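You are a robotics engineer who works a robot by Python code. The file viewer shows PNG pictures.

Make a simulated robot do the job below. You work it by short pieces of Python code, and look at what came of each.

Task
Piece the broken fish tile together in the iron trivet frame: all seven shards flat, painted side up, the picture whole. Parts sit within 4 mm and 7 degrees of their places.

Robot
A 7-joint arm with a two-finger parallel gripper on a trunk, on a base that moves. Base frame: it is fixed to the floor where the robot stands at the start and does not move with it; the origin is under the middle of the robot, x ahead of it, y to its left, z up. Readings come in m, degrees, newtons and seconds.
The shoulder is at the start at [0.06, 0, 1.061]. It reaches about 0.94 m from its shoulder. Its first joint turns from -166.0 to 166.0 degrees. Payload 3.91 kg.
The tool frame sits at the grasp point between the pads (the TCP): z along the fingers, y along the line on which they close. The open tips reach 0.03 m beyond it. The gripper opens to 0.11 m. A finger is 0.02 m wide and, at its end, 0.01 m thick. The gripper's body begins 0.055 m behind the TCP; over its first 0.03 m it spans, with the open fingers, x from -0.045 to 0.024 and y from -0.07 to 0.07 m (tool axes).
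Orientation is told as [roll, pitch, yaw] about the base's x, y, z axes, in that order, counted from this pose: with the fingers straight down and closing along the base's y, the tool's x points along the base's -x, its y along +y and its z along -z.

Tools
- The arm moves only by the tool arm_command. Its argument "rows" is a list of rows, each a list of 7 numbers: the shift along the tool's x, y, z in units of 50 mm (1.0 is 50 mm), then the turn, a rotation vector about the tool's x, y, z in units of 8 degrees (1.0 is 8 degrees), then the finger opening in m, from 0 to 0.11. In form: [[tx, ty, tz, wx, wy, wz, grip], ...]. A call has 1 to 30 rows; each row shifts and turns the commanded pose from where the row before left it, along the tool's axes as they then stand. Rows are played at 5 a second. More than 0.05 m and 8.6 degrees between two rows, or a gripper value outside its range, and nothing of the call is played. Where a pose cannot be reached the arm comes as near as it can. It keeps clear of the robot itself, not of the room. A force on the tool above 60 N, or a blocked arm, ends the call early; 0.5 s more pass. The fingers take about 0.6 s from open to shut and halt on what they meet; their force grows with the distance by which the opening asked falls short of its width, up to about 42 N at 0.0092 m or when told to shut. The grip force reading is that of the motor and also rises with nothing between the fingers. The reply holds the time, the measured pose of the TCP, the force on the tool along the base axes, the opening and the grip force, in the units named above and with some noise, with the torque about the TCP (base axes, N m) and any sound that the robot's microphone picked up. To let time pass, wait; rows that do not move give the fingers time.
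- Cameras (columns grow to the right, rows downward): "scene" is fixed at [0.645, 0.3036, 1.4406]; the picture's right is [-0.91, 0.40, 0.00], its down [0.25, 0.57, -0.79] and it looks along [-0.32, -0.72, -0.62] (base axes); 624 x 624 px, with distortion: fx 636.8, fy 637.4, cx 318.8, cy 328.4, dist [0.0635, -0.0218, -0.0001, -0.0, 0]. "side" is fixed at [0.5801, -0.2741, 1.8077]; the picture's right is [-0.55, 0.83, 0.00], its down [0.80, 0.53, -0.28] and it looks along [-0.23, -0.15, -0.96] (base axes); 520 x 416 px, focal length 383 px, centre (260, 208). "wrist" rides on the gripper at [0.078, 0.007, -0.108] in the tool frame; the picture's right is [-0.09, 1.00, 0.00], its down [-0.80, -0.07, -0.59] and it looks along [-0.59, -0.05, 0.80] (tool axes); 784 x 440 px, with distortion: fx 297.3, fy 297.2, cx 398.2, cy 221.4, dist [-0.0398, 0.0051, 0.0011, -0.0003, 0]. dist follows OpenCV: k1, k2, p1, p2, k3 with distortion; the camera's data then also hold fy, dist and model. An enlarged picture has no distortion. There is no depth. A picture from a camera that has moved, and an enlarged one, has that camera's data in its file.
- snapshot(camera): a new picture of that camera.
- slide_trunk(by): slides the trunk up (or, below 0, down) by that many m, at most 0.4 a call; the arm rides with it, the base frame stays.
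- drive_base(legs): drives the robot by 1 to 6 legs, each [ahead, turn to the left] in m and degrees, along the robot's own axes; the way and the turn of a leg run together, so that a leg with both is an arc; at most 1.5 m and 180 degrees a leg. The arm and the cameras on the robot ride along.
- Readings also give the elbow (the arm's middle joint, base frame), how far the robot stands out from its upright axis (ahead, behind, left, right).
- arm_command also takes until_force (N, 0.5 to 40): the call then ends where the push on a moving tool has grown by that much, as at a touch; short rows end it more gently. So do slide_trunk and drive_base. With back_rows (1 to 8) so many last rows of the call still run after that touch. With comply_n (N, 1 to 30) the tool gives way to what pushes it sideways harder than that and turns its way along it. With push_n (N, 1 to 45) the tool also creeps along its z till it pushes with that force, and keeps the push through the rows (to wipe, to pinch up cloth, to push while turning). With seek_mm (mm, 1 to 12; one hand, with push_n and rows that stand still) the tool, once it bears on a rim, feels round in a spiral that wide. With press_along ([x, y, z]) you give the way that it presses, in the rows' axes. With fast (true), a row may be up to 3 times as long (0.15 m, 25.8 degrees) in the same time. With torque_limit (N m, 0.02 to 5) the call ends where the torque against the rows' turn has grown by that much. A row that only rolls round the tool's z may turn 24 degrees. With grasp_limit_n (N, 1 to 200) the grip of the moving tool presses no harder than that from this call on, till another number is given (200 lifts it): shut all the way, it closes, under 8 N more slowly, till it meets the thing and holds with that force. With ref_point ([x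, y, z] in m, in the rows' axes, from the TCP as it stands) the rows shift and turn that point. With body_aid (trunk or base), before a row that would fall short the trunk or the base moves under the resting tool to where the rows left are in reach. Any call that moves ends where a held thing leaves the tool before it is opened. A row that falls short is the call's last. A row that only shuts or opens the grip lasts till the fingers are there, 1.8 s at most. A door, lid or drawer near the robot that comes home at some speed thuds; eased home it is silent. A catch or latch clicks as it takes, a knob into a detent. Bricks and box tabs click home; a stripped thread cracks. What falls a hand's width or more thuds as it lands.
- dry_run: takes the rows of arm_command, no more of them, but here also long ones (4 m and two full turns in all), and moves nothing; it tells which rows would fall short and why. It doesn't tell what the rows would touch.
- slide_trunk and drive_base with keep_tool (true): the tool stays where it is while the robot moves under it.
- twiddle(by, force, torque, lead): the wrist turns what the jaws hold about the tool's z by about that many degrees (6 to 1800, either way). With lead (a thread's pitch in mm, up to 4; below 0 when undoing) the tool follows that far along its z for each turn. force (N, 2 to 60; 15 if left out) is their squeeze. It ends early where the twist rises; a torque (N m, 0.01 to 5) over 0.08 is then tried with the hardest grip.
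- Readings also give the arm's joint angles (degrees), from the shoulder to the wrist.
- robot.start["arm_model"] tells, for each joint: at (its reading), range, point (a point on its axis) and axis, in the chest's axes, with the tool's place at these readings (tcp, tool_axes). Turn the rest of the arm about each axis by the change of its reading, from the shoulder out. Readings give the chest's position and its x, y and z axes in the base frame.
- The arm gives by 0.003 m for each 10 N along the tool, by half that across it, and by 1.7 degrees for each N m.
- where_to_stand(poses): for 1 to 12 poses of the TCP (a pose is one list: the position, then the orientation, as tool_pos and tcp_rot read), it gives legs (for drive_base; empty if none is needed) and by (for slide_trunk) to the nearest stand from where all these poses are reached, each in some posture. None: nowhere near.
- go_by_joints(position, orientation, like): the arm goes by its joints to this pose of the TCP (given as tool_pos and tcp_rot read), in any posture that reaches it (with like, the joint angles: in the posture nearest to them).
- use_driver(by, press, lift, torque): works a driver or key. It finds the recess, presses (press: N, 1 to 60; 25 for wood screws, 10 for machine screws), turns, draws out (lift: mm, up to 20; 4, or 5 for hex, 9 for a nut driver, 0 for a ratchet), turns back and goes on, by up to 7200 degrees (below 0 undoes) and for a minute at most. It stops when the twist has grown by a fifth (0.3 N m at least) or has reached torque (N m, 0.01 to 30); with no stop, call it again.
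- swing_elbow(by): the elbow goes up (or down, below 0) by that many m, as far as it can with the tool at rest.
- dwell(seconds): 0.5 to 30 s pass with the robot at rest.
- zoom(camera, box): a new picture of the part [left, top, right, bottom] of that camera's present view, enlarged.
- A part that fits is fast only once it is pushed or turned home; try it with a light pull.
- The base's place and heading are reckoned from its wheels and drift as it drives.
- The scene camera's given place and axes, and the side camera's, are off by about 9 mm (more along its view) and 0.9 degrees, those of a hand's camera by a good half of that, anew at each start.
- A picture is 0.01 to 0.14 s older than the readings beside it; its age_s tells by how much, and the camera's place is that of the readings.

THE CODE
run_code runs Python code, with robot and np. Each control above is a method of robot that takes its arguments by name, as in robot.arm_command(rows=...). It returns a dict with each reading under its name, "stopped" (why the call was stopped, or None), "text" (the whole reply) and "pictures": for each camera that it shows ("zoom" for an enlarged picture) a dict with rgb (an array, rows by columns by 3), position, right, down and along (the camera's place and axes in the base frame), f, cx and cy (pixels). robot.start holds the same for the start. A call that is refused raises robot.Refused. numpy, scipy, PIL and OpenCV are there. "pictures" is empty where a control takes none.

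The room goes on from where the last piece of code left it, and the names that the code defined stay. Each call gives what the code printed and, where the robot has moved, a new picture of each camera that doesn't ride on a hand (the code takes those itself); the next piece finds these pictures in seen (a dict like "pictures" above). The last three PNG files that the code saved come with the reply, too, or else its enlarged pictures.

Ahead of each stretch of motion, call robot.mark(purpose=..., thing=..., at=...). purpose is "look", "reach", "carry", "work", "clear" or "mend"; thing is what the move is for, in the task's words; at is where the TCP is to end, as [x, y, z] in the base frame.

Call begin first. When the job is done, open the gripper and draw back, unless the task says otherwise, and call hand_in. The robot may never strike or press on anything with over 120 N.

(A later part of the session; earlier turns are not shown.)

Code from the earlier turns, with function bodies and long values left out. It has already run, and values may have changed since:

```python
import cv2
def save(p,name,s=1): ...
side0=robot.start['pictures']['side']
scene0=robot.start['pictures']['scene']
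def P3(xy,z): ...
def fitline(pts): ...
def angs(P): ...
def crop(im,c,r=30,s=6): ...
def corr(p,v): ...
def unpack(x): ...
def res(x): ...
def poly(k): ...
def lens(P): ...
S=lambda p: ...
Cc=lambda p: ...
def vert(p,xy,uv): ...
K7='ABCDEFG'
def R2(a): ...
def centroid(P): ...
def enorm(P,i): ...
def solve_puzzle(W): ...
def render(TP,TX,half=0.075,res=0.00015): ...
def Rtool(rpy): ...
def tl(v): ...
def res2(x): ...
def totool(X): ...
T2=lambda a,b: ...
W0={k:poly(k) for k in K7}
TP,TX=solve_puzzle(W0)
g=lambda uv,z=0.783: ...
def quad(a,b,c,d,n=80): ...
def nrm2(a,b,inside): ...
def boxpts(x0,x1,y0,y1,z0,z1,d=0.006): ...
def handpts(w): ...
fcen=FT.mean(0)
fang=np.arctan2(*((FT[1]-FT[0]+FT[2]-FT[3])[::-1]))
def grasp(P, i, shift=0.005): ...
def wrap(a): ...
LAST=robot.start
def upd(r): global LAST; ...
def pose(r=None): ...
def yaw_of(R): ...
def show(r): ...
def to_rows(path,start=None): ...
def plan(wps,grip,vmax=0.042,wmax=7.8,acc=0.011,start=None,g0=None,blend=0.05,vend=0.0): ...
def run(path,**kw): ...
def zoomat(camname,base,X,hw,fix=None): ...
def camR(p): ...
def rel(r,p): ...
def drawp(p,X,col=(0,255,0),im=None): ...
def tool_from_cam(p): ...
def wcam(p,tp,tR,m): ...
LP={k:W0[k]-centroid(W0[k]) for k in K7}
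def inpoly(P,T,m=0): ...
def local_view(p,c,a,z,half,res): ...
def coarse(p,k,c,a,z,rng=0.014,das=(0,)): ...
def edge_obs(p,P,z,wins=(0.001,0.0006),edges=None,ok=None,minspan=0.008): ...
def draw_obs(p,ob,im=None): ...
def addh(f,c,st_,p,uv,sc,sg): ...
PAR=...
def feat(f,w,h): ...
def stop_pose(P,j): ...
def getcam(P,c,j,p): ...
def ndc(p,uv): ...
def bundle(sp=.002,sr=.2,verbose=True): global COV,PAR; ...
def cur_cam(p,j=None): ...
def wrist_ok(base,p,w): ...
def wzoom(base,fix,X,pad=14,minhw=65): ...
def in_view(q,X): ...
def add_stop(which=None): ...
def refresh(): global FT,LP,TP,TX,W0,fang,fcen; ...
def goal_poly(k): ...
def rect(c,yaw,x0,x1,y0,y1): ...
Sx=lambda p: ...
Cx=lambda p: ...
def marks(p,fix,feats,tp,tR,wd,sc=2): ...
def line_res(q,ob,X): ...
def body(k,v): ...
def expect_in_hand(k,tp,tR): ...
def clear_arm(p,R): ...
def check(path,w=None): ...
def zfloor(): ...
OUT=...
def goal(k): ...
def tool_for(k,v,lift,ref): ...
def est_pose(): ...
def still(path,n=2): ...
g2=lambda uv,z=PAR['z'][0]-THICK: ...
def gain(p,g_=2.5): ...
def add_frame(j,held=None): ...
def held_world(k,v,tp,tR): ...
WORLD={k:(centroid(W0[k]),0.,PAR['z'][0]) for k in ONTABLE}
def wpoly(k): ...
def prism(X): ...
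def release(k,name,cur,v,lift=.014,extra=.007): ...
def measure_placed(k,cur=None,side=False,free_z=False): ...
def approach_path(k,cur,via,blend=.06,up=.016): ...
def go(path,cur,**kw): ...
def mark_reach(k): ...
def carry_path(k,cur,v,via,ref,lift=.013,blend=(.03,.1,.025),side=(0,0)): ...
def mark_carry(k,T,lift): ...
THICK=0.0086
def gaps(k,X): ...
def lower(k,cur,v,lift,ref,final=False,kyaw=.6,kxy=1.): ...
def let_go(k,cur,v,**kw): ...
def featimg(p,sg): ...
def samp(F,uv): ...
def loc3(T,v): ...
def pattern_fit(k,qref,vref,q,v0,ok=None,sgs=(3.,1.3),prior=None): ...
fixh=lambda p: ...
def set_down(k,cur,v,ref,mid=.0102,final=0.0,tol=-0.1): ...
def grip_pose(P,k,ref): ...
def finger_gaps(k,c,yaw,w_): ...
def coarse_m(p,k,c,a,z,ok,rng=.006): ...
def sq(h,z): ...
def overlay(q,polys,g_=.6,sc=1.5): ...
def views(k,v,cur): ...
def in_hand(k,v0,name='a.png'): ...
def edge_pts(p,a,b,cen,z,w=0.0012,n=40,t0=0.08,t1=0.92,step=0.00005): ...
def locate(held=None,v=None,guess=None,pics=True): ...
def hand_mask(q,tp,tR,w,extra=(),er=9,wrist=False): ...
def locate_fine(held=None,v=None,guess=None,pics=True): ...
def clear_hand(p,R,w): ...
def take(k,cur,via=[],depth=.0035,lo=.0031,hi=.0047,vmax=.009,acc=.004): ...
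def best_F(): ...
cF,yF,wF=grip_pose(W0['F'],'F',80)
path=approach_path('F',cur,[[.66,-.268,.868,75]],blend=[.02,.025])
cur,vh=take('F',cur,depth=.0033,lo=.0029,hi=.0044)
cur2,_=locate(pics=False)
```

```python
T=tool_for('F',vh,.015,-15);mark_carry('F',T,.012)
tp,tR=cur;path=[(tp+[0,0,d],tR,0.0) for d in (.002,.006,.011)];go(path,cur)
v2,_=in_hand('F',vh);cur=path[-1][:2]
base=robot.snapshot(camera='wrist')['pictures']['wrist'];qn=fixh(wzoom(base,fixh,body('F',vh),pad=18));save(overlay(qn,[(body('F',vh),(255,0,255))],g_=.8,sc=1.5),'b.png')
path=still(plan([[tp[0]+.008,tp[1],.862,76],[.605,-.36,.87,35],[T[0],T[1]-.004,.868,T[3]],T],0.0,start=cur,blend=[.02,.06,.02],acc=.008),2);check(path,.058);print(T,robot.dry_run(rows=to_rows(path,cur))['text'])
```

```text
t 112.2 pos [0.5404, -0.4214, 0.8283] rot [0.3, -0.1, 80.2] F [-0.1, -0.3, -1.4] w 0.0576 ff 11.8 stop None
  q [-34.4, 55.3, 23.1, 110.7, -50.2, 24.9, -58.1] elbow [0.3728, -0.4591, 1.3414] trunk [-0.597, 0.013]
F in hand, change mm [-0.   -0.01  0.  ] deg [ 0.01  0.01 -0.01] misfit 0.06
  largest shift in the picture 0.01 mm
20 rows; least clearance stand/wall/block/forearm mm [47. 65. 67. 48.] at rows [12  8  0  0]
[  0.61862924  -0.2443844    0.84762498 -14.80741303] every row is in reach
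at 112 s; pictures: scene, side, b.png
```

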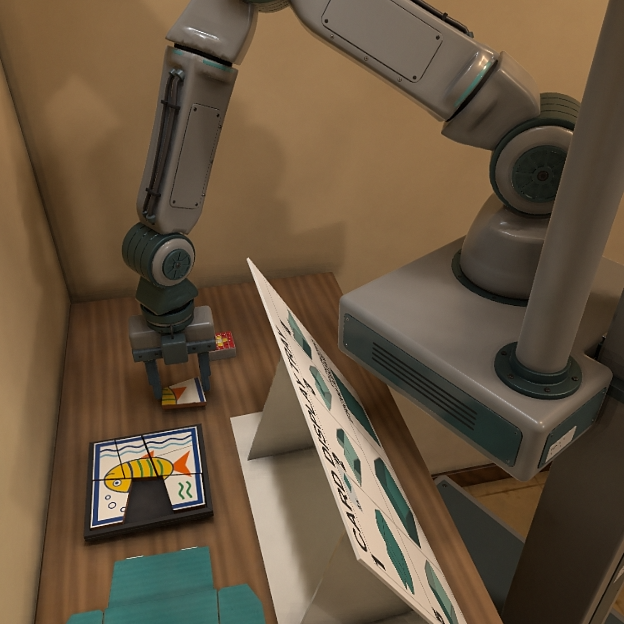

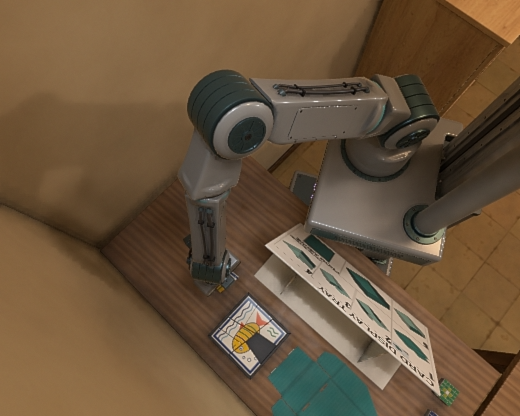

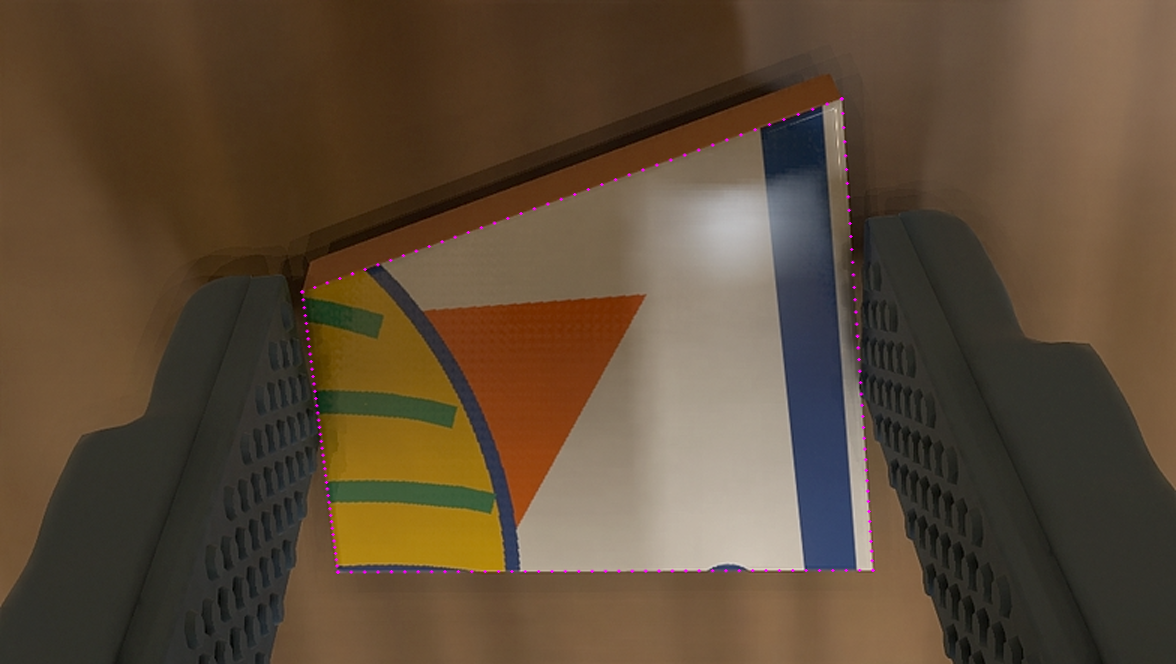

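```python
go(path,cur)
cur,vh=locate('F',vh);print(gaps('F',held_world('F',vh,*cur)))
```

```text
t 116.3 pos [0.6209, -0.2451, 0.8451] rot [-0.2, 0.0, -14.7] F [0.2, 0.1, -0.2] w 0.0576 ff 11.7 stop None
  q [-70.4, 53.4, 6.3, 100.9, -11.9, 26.3, 26.2] elbow [0.4381, -0.2749, 1.3475] trunk [-0.597, 0.013]
F in hand, change mm [-0.01 -0.   -0.01] deg [ 0.07 -0.03  0.  ] misfit 0.23
  largest shift in the picture 0.03 mm
tool [ 0.62   -0.2462  0.846 ] yaw -14.95 lean [-0.12 -0.21] vs reading [-0.9 -0.3  0.4] sd [0.06 0.05 0.08] edges [('D', 1), ('C', 4), ('G', 4), ('B', 2), ('A', 4), ('E', 2), ('T', 1), ('T', 1)] 3 res max 1.8 rms 0.6
  shard off goal mm [ 1.27 -1.9 ] deg -0.14 bottom over floor [13.5 13.6 13.4 13.1]
{'rim': 2.68, 'G': 1.15, 'B': -0.18, 'A': 2.33, 'E': -0.71}
at 116 s; pictures: scene, side, a.png
```

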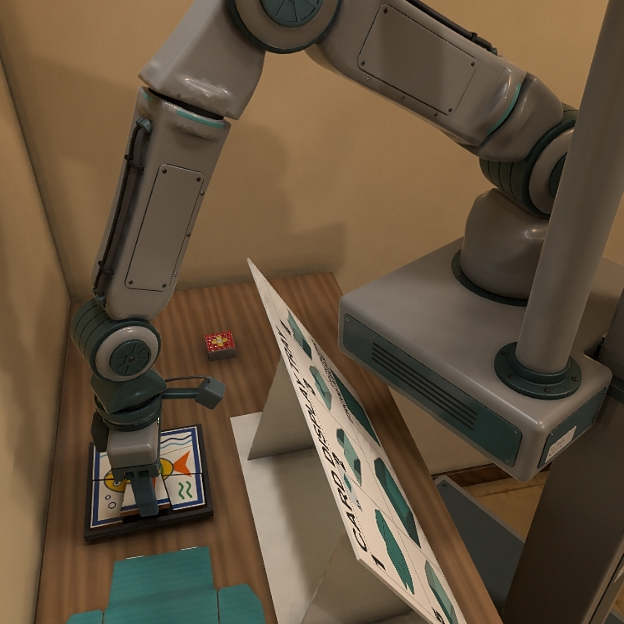

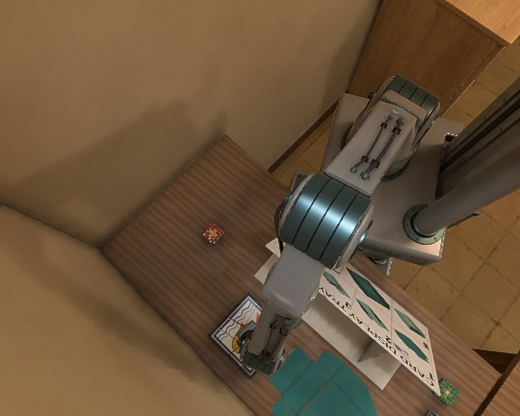

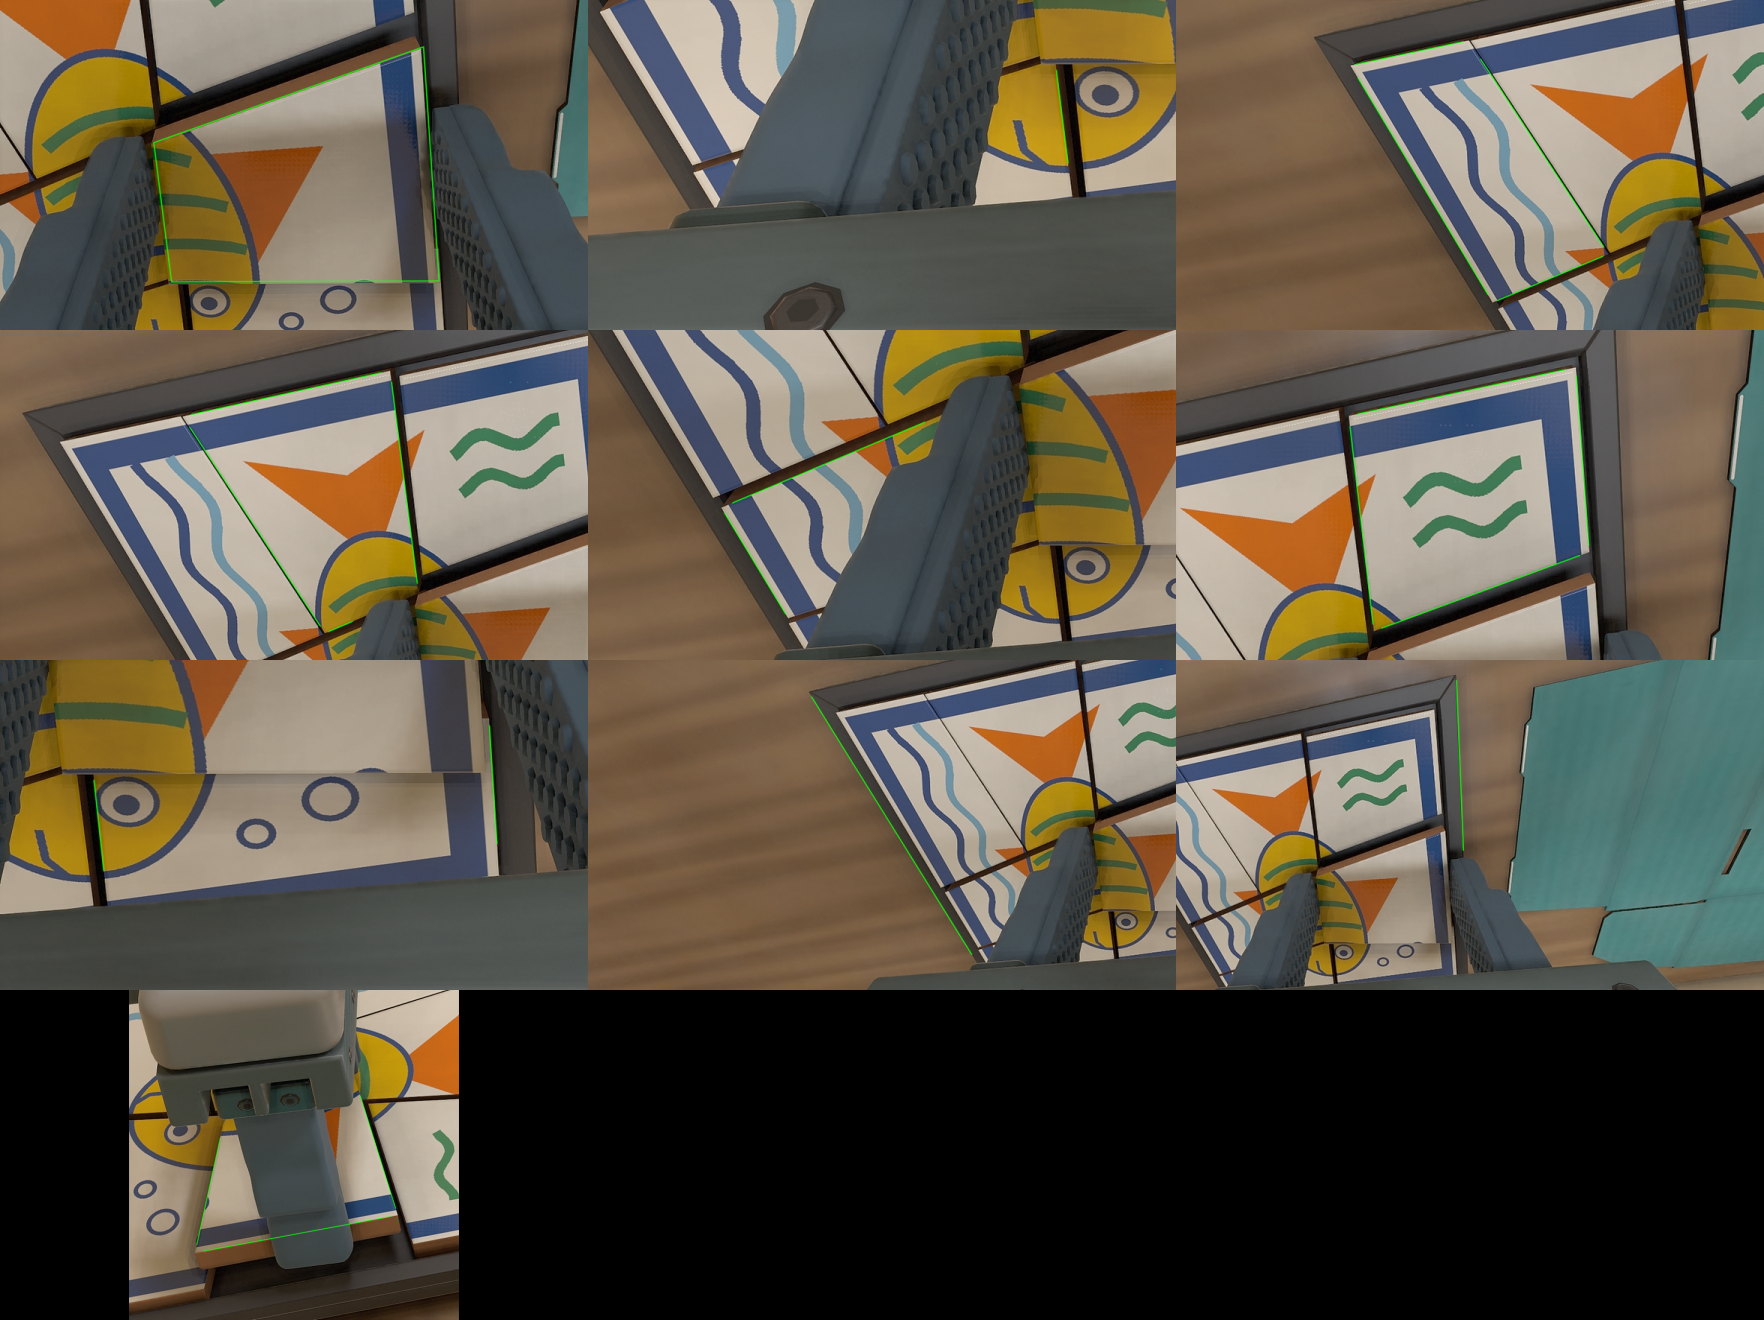

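```python
cur,vh,gp=lower('F',cur,vh,.0103,-15,kyaw=0,kxy=.85)
```

```text
t 117.5 pos [0.6192, -0.2452, 0.844] rot [-0.2, 0.0, -14.6] F [0.7, -0.5, 1.0] w 0.0576 ff 11.1 stop None
  q [-70.7, 53.6, 6.2, 101.2, -11.9, 25.9, 26.4] elbow [0.4327, -0.2722, 1.3482] trunk [-0.597, 0.013]
F in hand, change mm [-0.05  0.01  0.  ] deg [-0.09 -0.01  0.02] misfit 0.24
  largest shift in the picture 0.08 mm
tool [ 0.618  -0.2444  0.8436] yaw -14.91 lean [-0.1  -0.24] vs reading [-1.6  1.9 -0.3] sd [0.06 0.05 0.09] edges [('D', 1), ('C', 4), ('G', 3), ('B', 2), ('A', 3), ('E', 2), ('T', 1), ('T', 1)] 3 res max 2.1 rms 0.7
  shard off goal mm [-0.71 -0.13] deg -0.11 bottom over floor [11.1 11.2 10.9 10.7]
  gaps {'rim': 1.31, 'G': 2.13, 'B': 0.84, 'A': 0.37, 'E': 1.78}
at 118 s; pictures: scene, side, a.png
```

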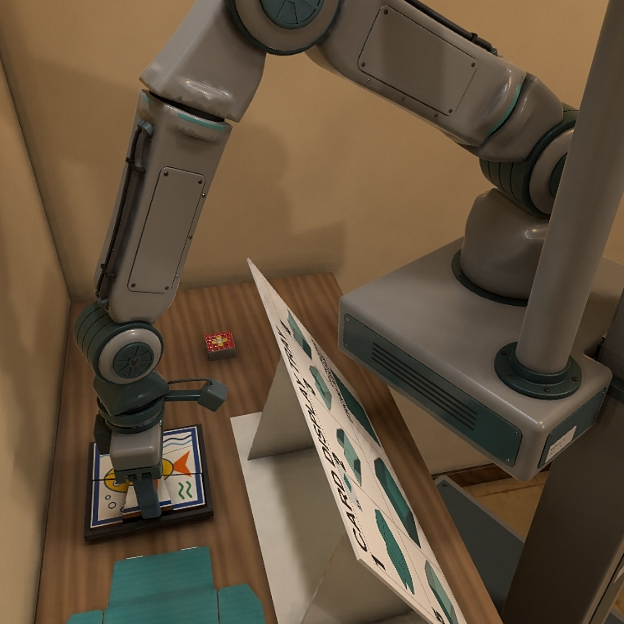

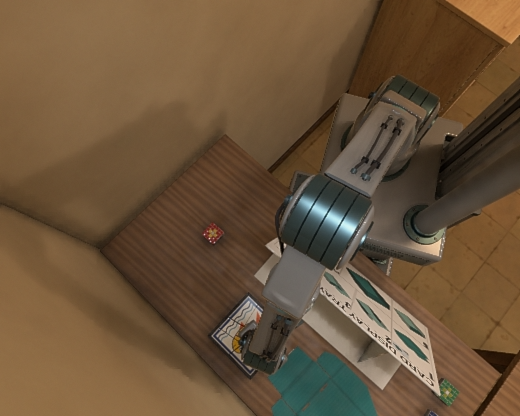

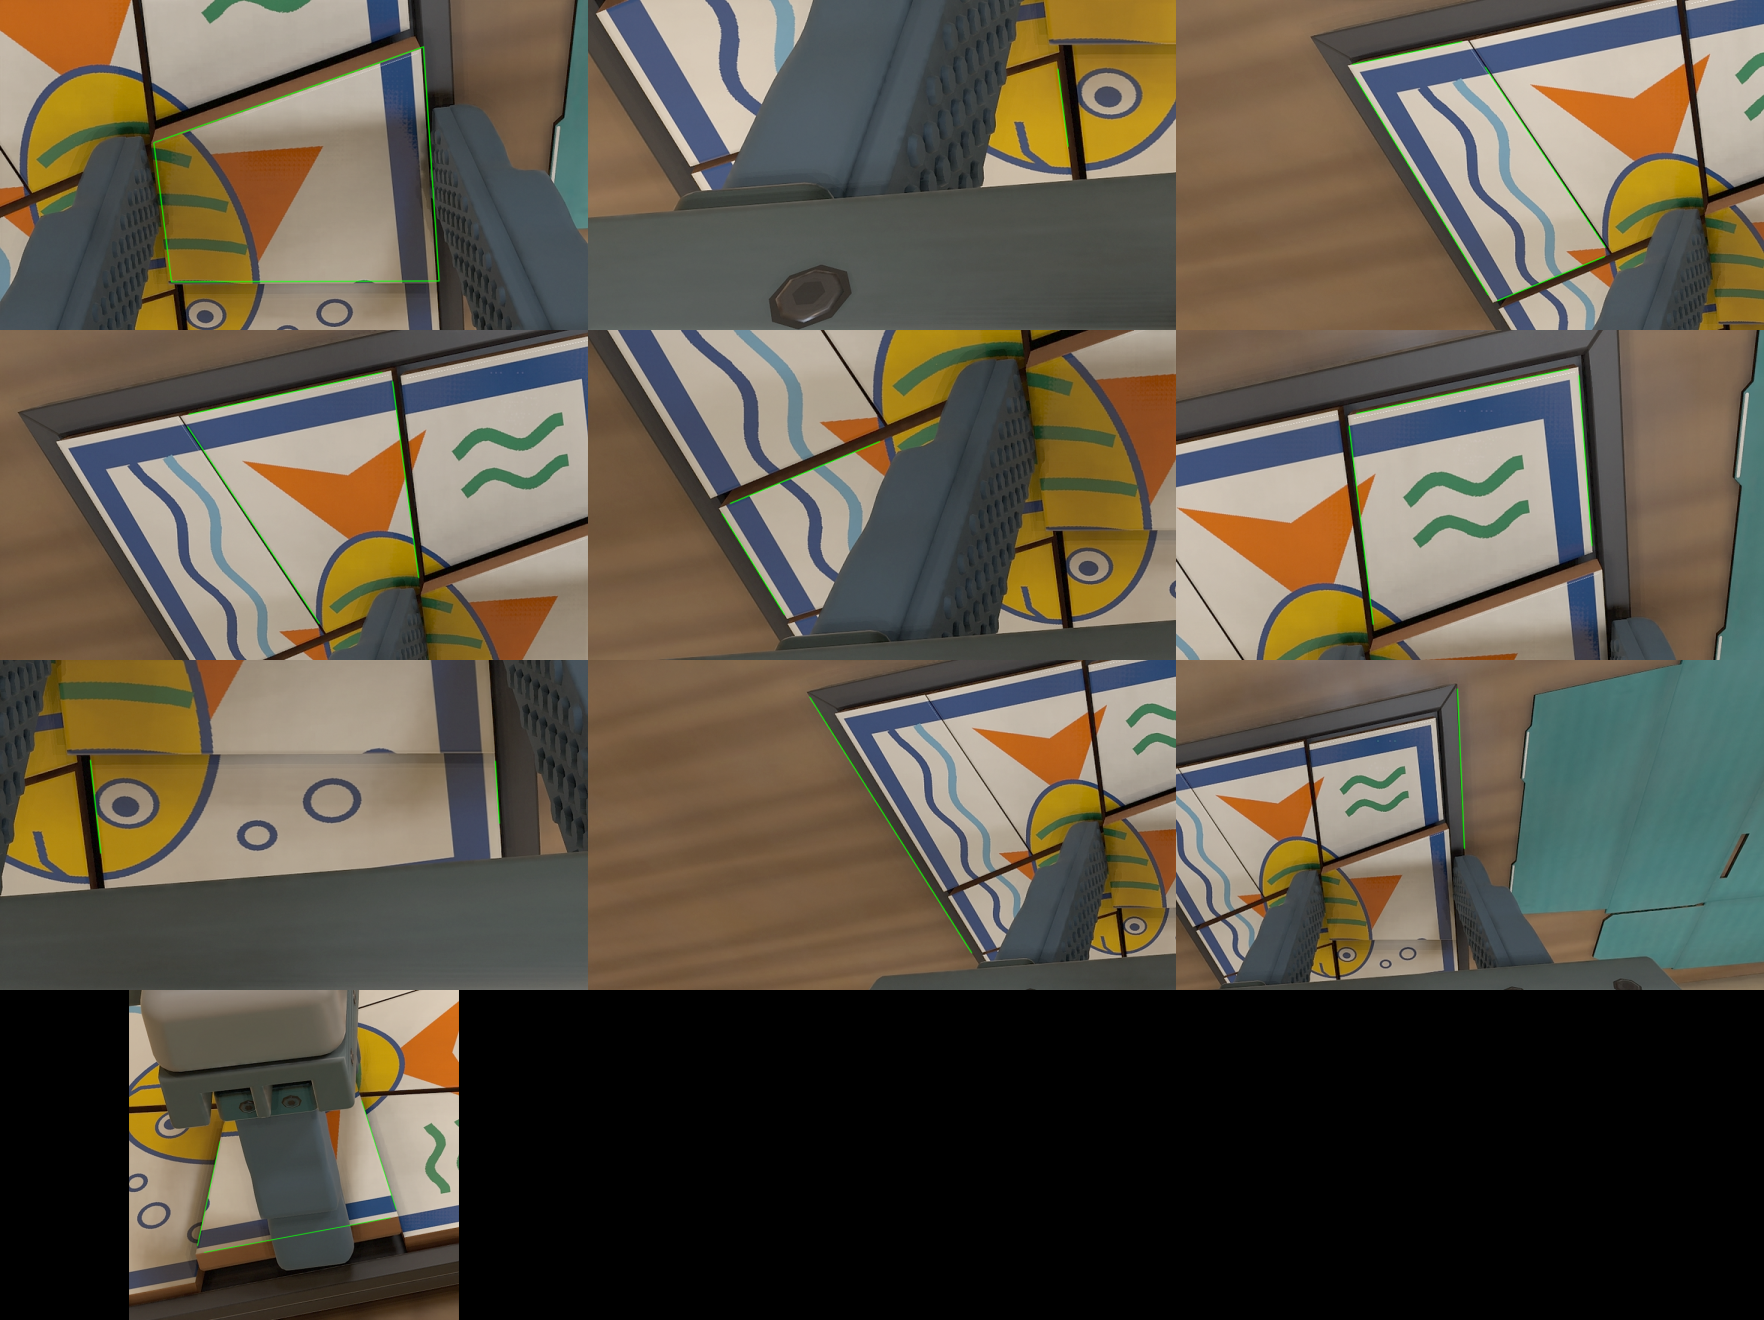

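```python
cur,vh,gp=lower('F',cur,vh,.0035,-15,final=True,kyaw=0,kxy=.75)
print('tips over the laid shards mm',(cur[0][2]-.03-zfloor()-THICK)*1000)
```

```text
t 118.7 pos [0.6195, -0.2444, 0.8367] rot [-0.2, 0.0, -14.6] F [0.0, -0.6, -0.8] w 0.0576 ff 10.9 stop None
  q [-70.8, 54.6, 6.0, 100.7, -12.0, 25.3, 26.5] elbow [0.4357, -0.2721, 1.3416] trunk [-0.597, 0.013]
F in hand, change mm [ 0.02 -0.01 -0.1 ] deg [ 0.05 -0.02  0.05] misfit 0.24
  largest shift in the picture 0.07 mm
tool [ 0.6188 -0.2441  0.836 ] yaw -14.92 lean [-0.1 -0.2] vs reading [-1.2  0.7 -1. ] sd [0.05 0.04 0.09] edges [('D', 1), ('C', 4), ('G', 3), ('B', 2), ('A', 3), ('E', 2), ('T', 1), ('T', 1)] 3 res max 1.9 rms 0.7
  shard off goal mm [0.11 0.12] deg -0.11 bottom over floor [3.5 3.6 3.4 3.2]
  gaps {'rim': 0.91, 'G': 2.65, 'B': 1.36, 'A': 1.19, 'E': 1.1}
tips over the laid shards mm 0.7507816841348346
at 119 s; pictures: scene, side, a.png
```

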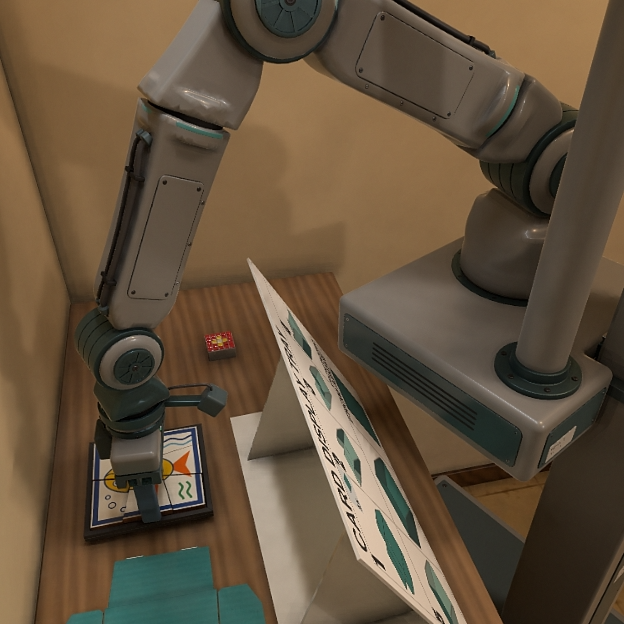

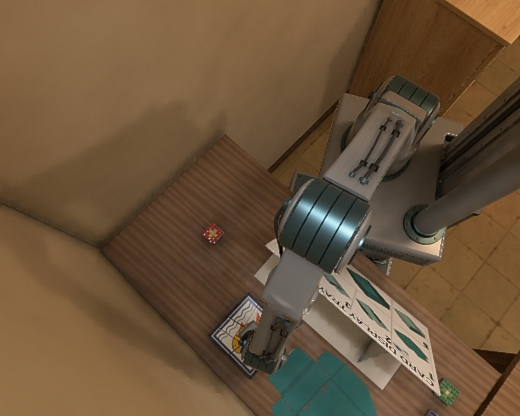

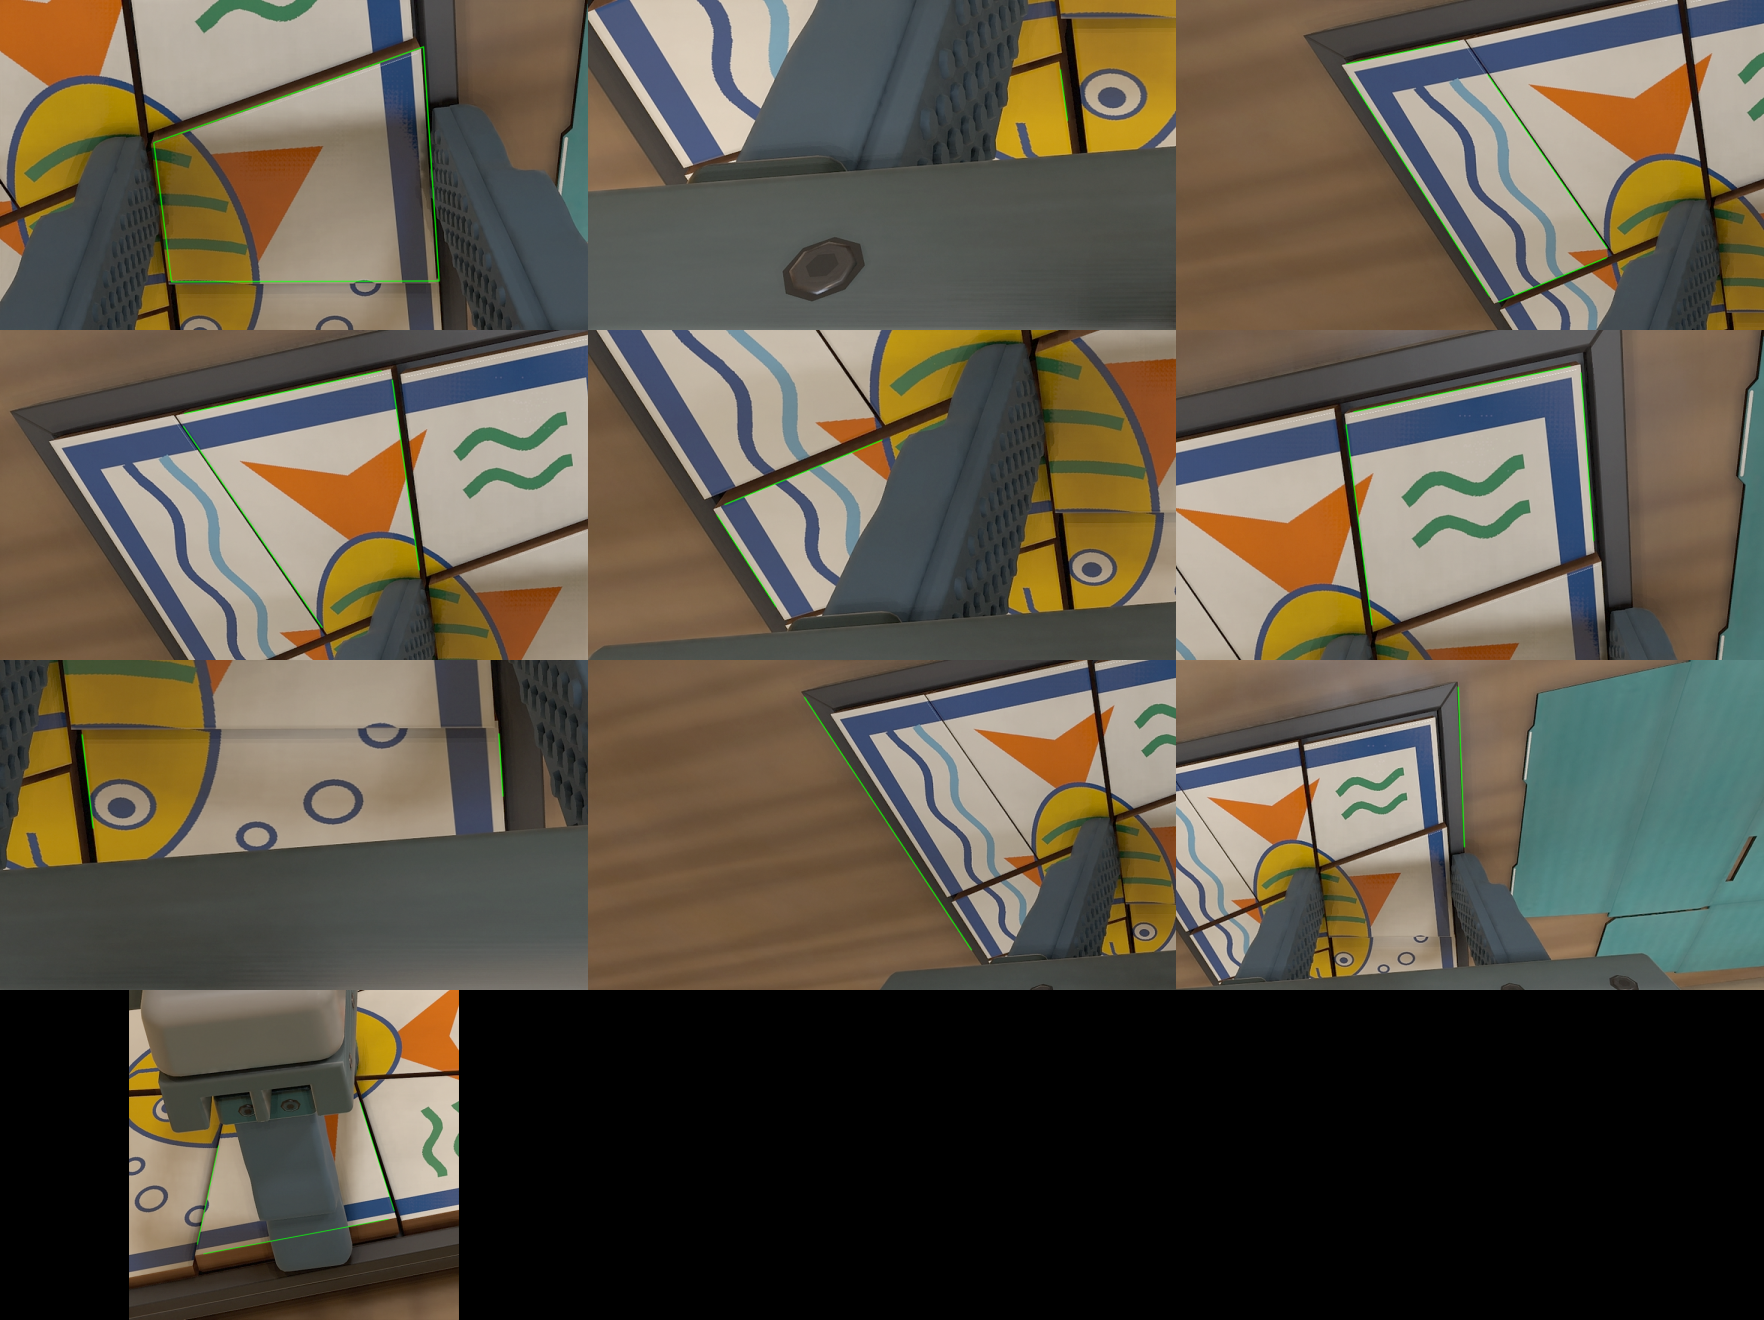

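```python
cur=let_go('F',cur,vh,lift=.016)
print(LAST['text'])
```

```text
t 120.1 pos [0.62, -0.2441, 0.8525] rot [-0.2, 0.0, -14.6] F [1.2, 0.4, 1.0] w 0.0649 ff 0.0 stop None
  q [-70.6, 52.6, 6.4, 101.3, -11.8, 26.7, 26.4] elbow [0.4315, -0.2737, 1.3569] trunk [-0.597, 0.013]
tool [ 0.6191 -0.2437  0.8525] yaw -14.89 lean [-0.05 -0.12] vs reading [-1.4 -0.6 -0.2] sd [0.07 0.06 0.1 ] edges [('D', 1), ('C', 4), ('G', 4), ('B', 3), ('A', 4), ('E', 3), ('T', 1), ('T', 1)] 0 res max 1.9 rms 0.5
F lies off goal mm [0.18 0.08] deg -0.19 top over floor 8.63 tilt [-0.16 -0.01] [3, 4] res 1.0
F lies off goal mm [0.2  0.06] deg -0.16 top over floor 8.63 tilt [-0.04 -0.02] [3, 4] res 1.0
  gaps {'rim': 0.93, 'G': 2.64, 'B': 1.31, 'A': 1.26, 'E': 0.96}
time_s: 120.1
tool_pos: [0.62, -0.2441, 0.8525]
tcp_rot: [-0.2, 0.0, -14.6]
wrist_force: [1.2, 0.4, 1.0]
torque: [-0.03, 0.01, 0.03]
gripper_width: 0.0649
finger_force: 0.0
joint angles: [-70.6, 52.6, 6.4, 101.3, -11.8, 26.7, 26.4]
elbow: [0.4315, -0.2737, 1.3569]
joints allow a turn about the tool's z of: [200.0, -240.0]
trunk travel left (down, up): [-0.597, 0.013]
robot x, y, heading: [0.089, -0.2038, -73.4]
stands out: [0.257, 0.257, 0.546, 0.258]
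chest position: [0.09, -0.2037, 1.1519]
chest axes: [[0.2851, -0.9585, 0.0], [0.9585, 0.2851, -0.0003], [0.0003, 0.0001, 1.0]]
at 120 s; pictures: scene, side, b.png
```

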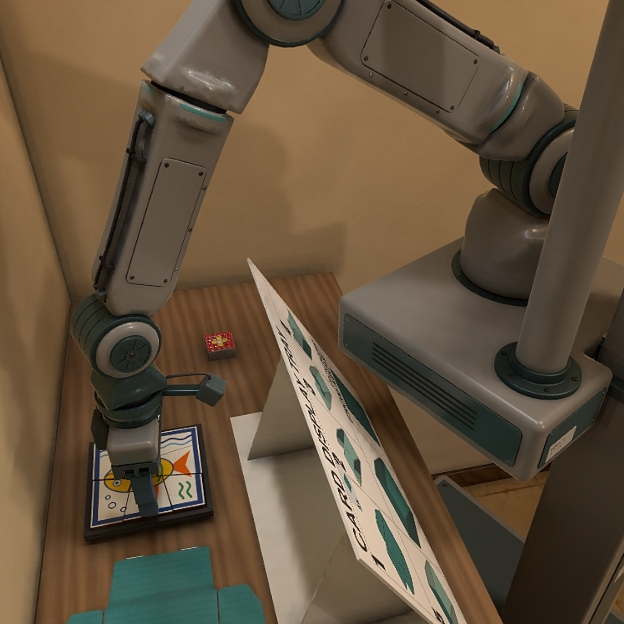

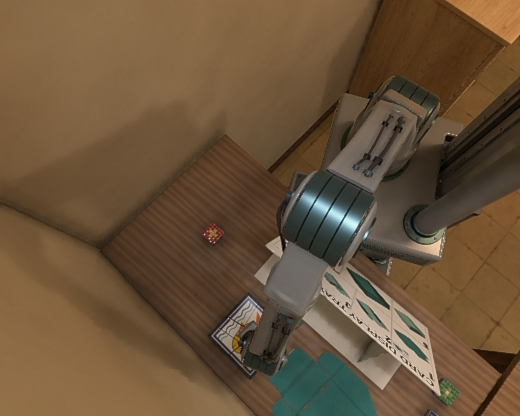

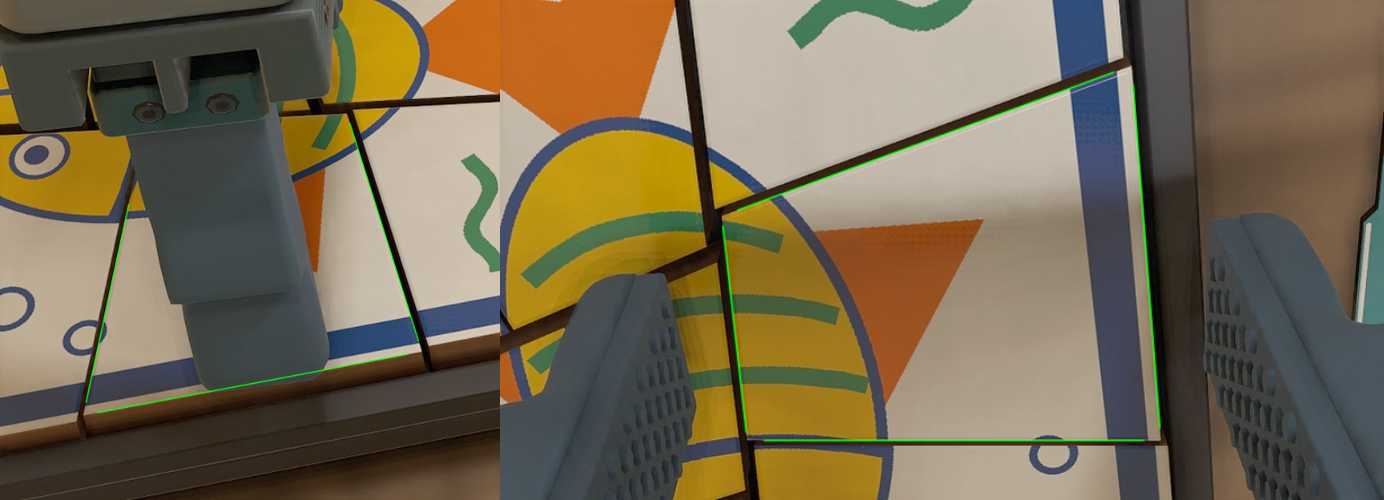

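```python
path=plan([[.619,-.25,.90,-15],[.595,-.43,.96,-20],[.52,-.52,1.0,-25]],0.11,start=cur,g0=LAST['gripper_width'],blend=[.03,.06]);check(path)
robot.mark(purpose='clear',thing='fish tile in the trivet frame',at=[.52,-.52,1.0]);go(path,cur)
keep=dict(OUT)
for k in K7: OUT[k]=(0,0)
for k in K7:
    z0=WORLD[k];measure_placed(k,None,side=True,free_z=True);print('   ',gaps(k,wpoly(k)))
qs=Sx(zoomat('side',side0,wpoly('T'),58,Sx));qc=Cx(zoomat('scene',scene0,wpoly('T'),75,Cx))
save(overlay(qs,[(wpoly('T'),(0,255,0))],g_=.75,sc=2),'a.png');save(overlay(qc,[(wpoly('T'),(0,255,0))],g_=.75,sc=1.7),'b.png')
n0=robot.snapshot(camera='side')['pictures']['side'];n1=robot.snapshot(camera='scene')['pictures']['scene']
d0=np.clip(abs(n0['rgb'].astype(int)-side0['rgb'])*3,0,255).astype(np.uint8);d1=np.clip(abs(n1['rgb'].astype(int)-scene0['rgb'])*3,0,255).astype(np.uint8)
save(np.hstack([cv2.resize(d0,(780,624)),d1]),'c.png')
```

```text
13 rows; least clearance stand/wall/block/forearm mm [ 43.  70. 148.  83.] at rows [2 6 7 0]
t 123.3 pos [0.5207, -0.5198, 0.9988] rot [0.1, -0.3, -24.7] F [-0.5, 0.6, -0.4] w 0.1075 ff 0.1 stop None
  q [-34.1, 33.0, 9.3, 108.2, -7.8, 39.2, -0.8] elbow [0.293, -0.4084, 1.4514] trunk [-0.597, 0.013]
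A lies off goal mm [ 0.28 -0.99] deg 0.00 top over floor 8.53 tilt [0.01 0.05] [4, 4] res 0.7
    {'rim': 1.37, 'G': 1.75, 'F': 1.26}
B lies off goal mm [ 0.38 -0.22] deg 0.21 top over floor 8.47 tilt [-0.08  0.03] [4, 4] res 0.4
    {'rim': 0.75, 'D': 1.5, 'C': 2.6, 'G': 2.64, 'E': 2.19, 'F': 1.3}
C lies off goal mm [-0.93 -0.44] deg -0.08 top over floor 8.40 tilt [-0.21  0.06] [4, 4] res 1.4
    {'rim': 0.07, 'G': 0.58, 'B': 2.6}
D lies off goal mm [ 0.6  -0.77] deg 0.26 top over floor 8.48 tilt [-0.12 -0.1 ] [4, 4] res 0.9
    {'rim': 0.05, 'B': 1.49, 'E': 2.6}
E lies off goal mm [0.24 0.78] deg -0.09 top over floor 8.59 tilt [-0.17 -0.08] [4, 4] res 1.0
    {'rim': 0.11, 'D': 2.6, 'B': 2.2, 'F': 0.96}
F lies off goal mm [ 0.24 -0.14] deg -0.15 top over floor 8.61 tilt [-0.07  0.02] [4, 4] res 1.0
    {'rim': 0.93, 'G': 2.63, 'B': 1.31, 'A': 1.24, 'E': 0.99}
G lies off goal mm [-1.   -1.05] deg 0.21 top over floor 8.76 tilt [-0.77  0.59] [4, 4] res 4.5
    {'rim': 0.02, 'C': 0.57, 'B': 2.63, 'A': 1.75, 'F': 2.64}
at 123 s; pictures: scene, side, a.png, b.png, c.png
```

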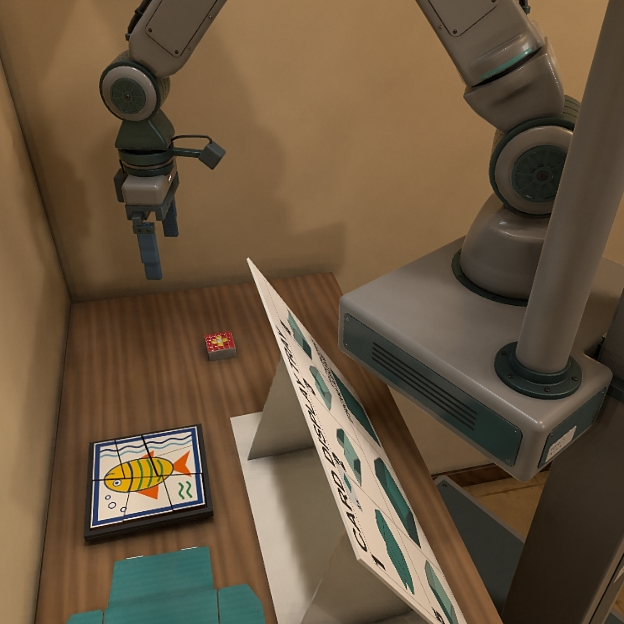

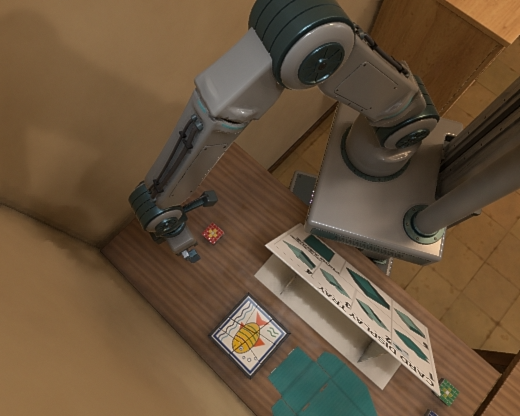

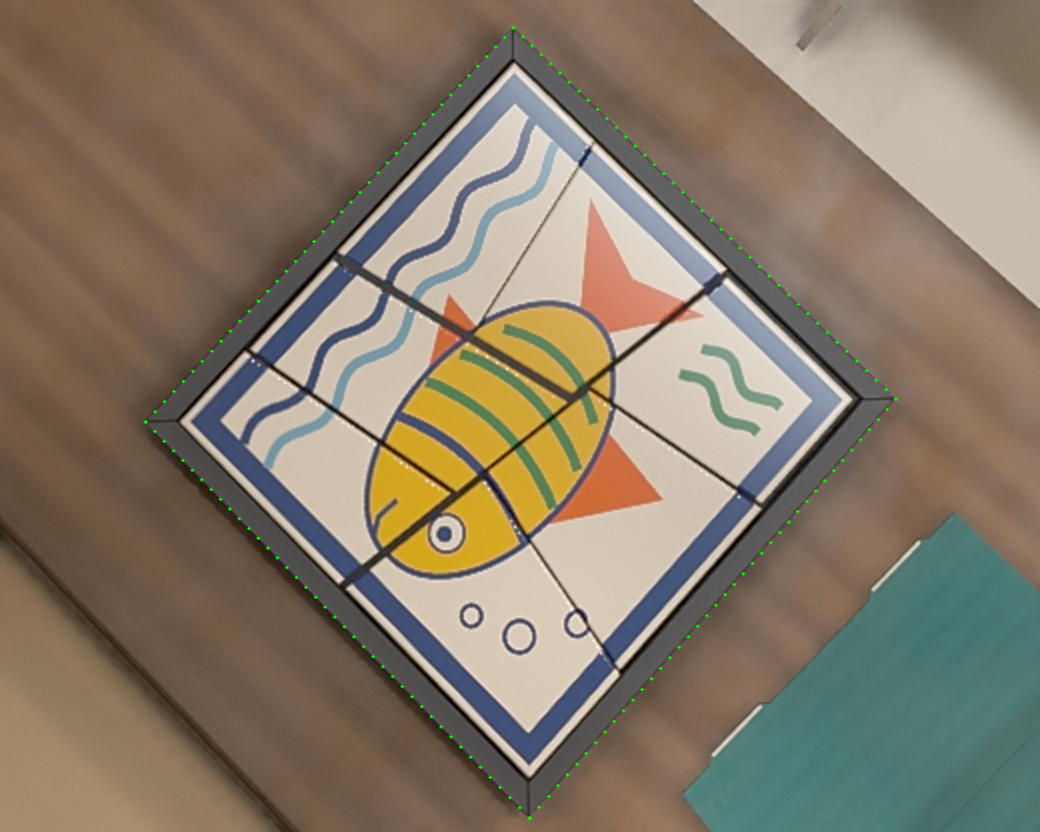

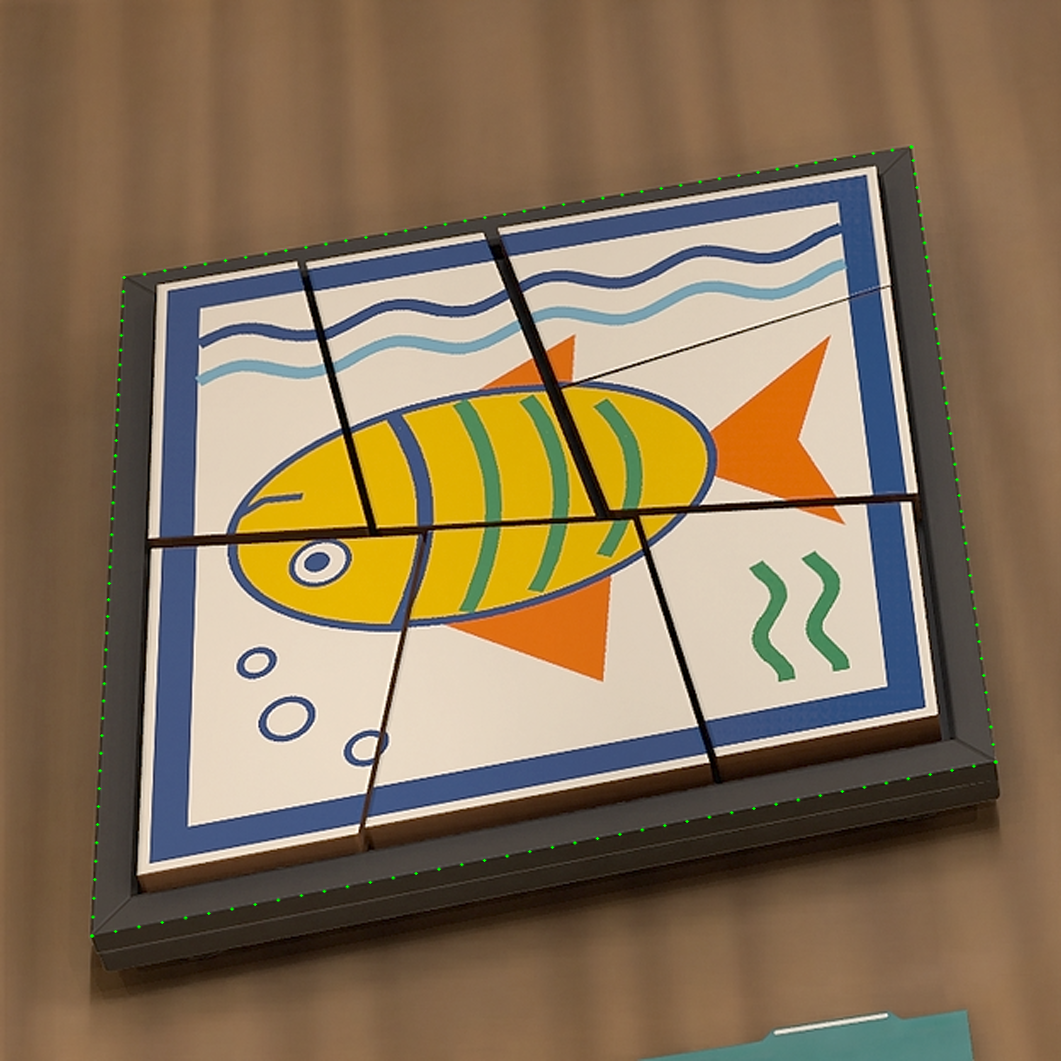

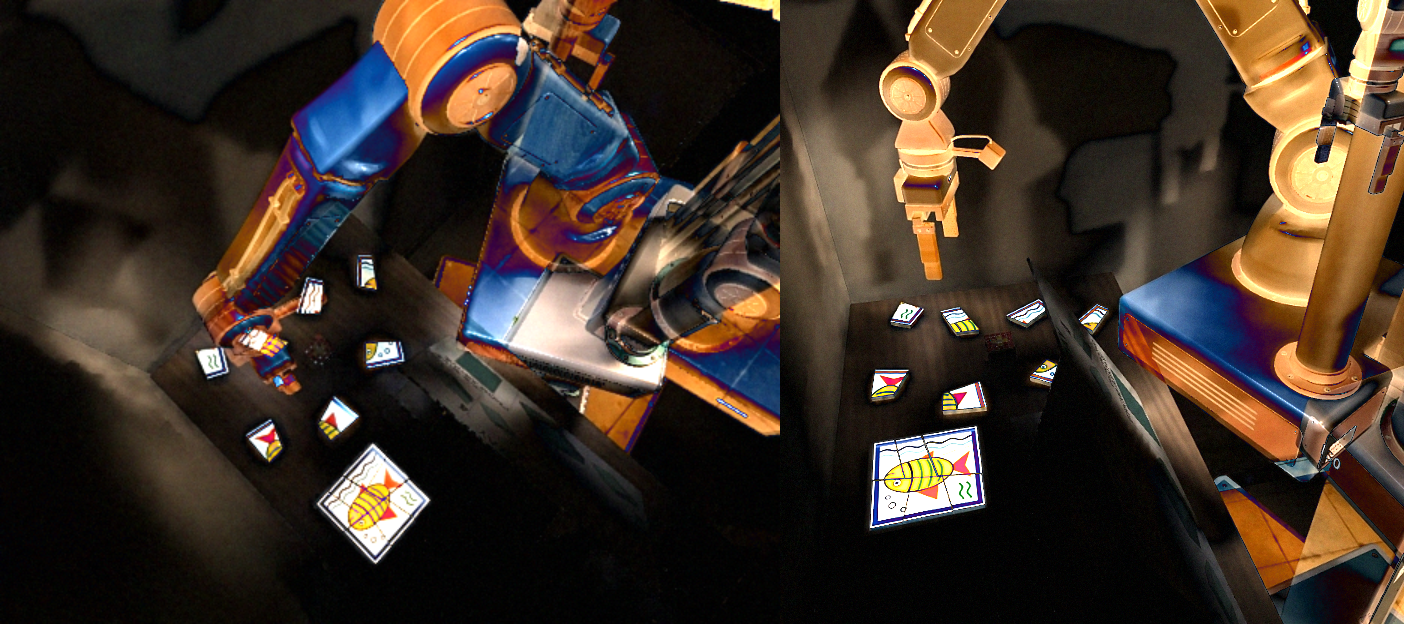

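Request:
hand_in()

```text
Handed in.
```

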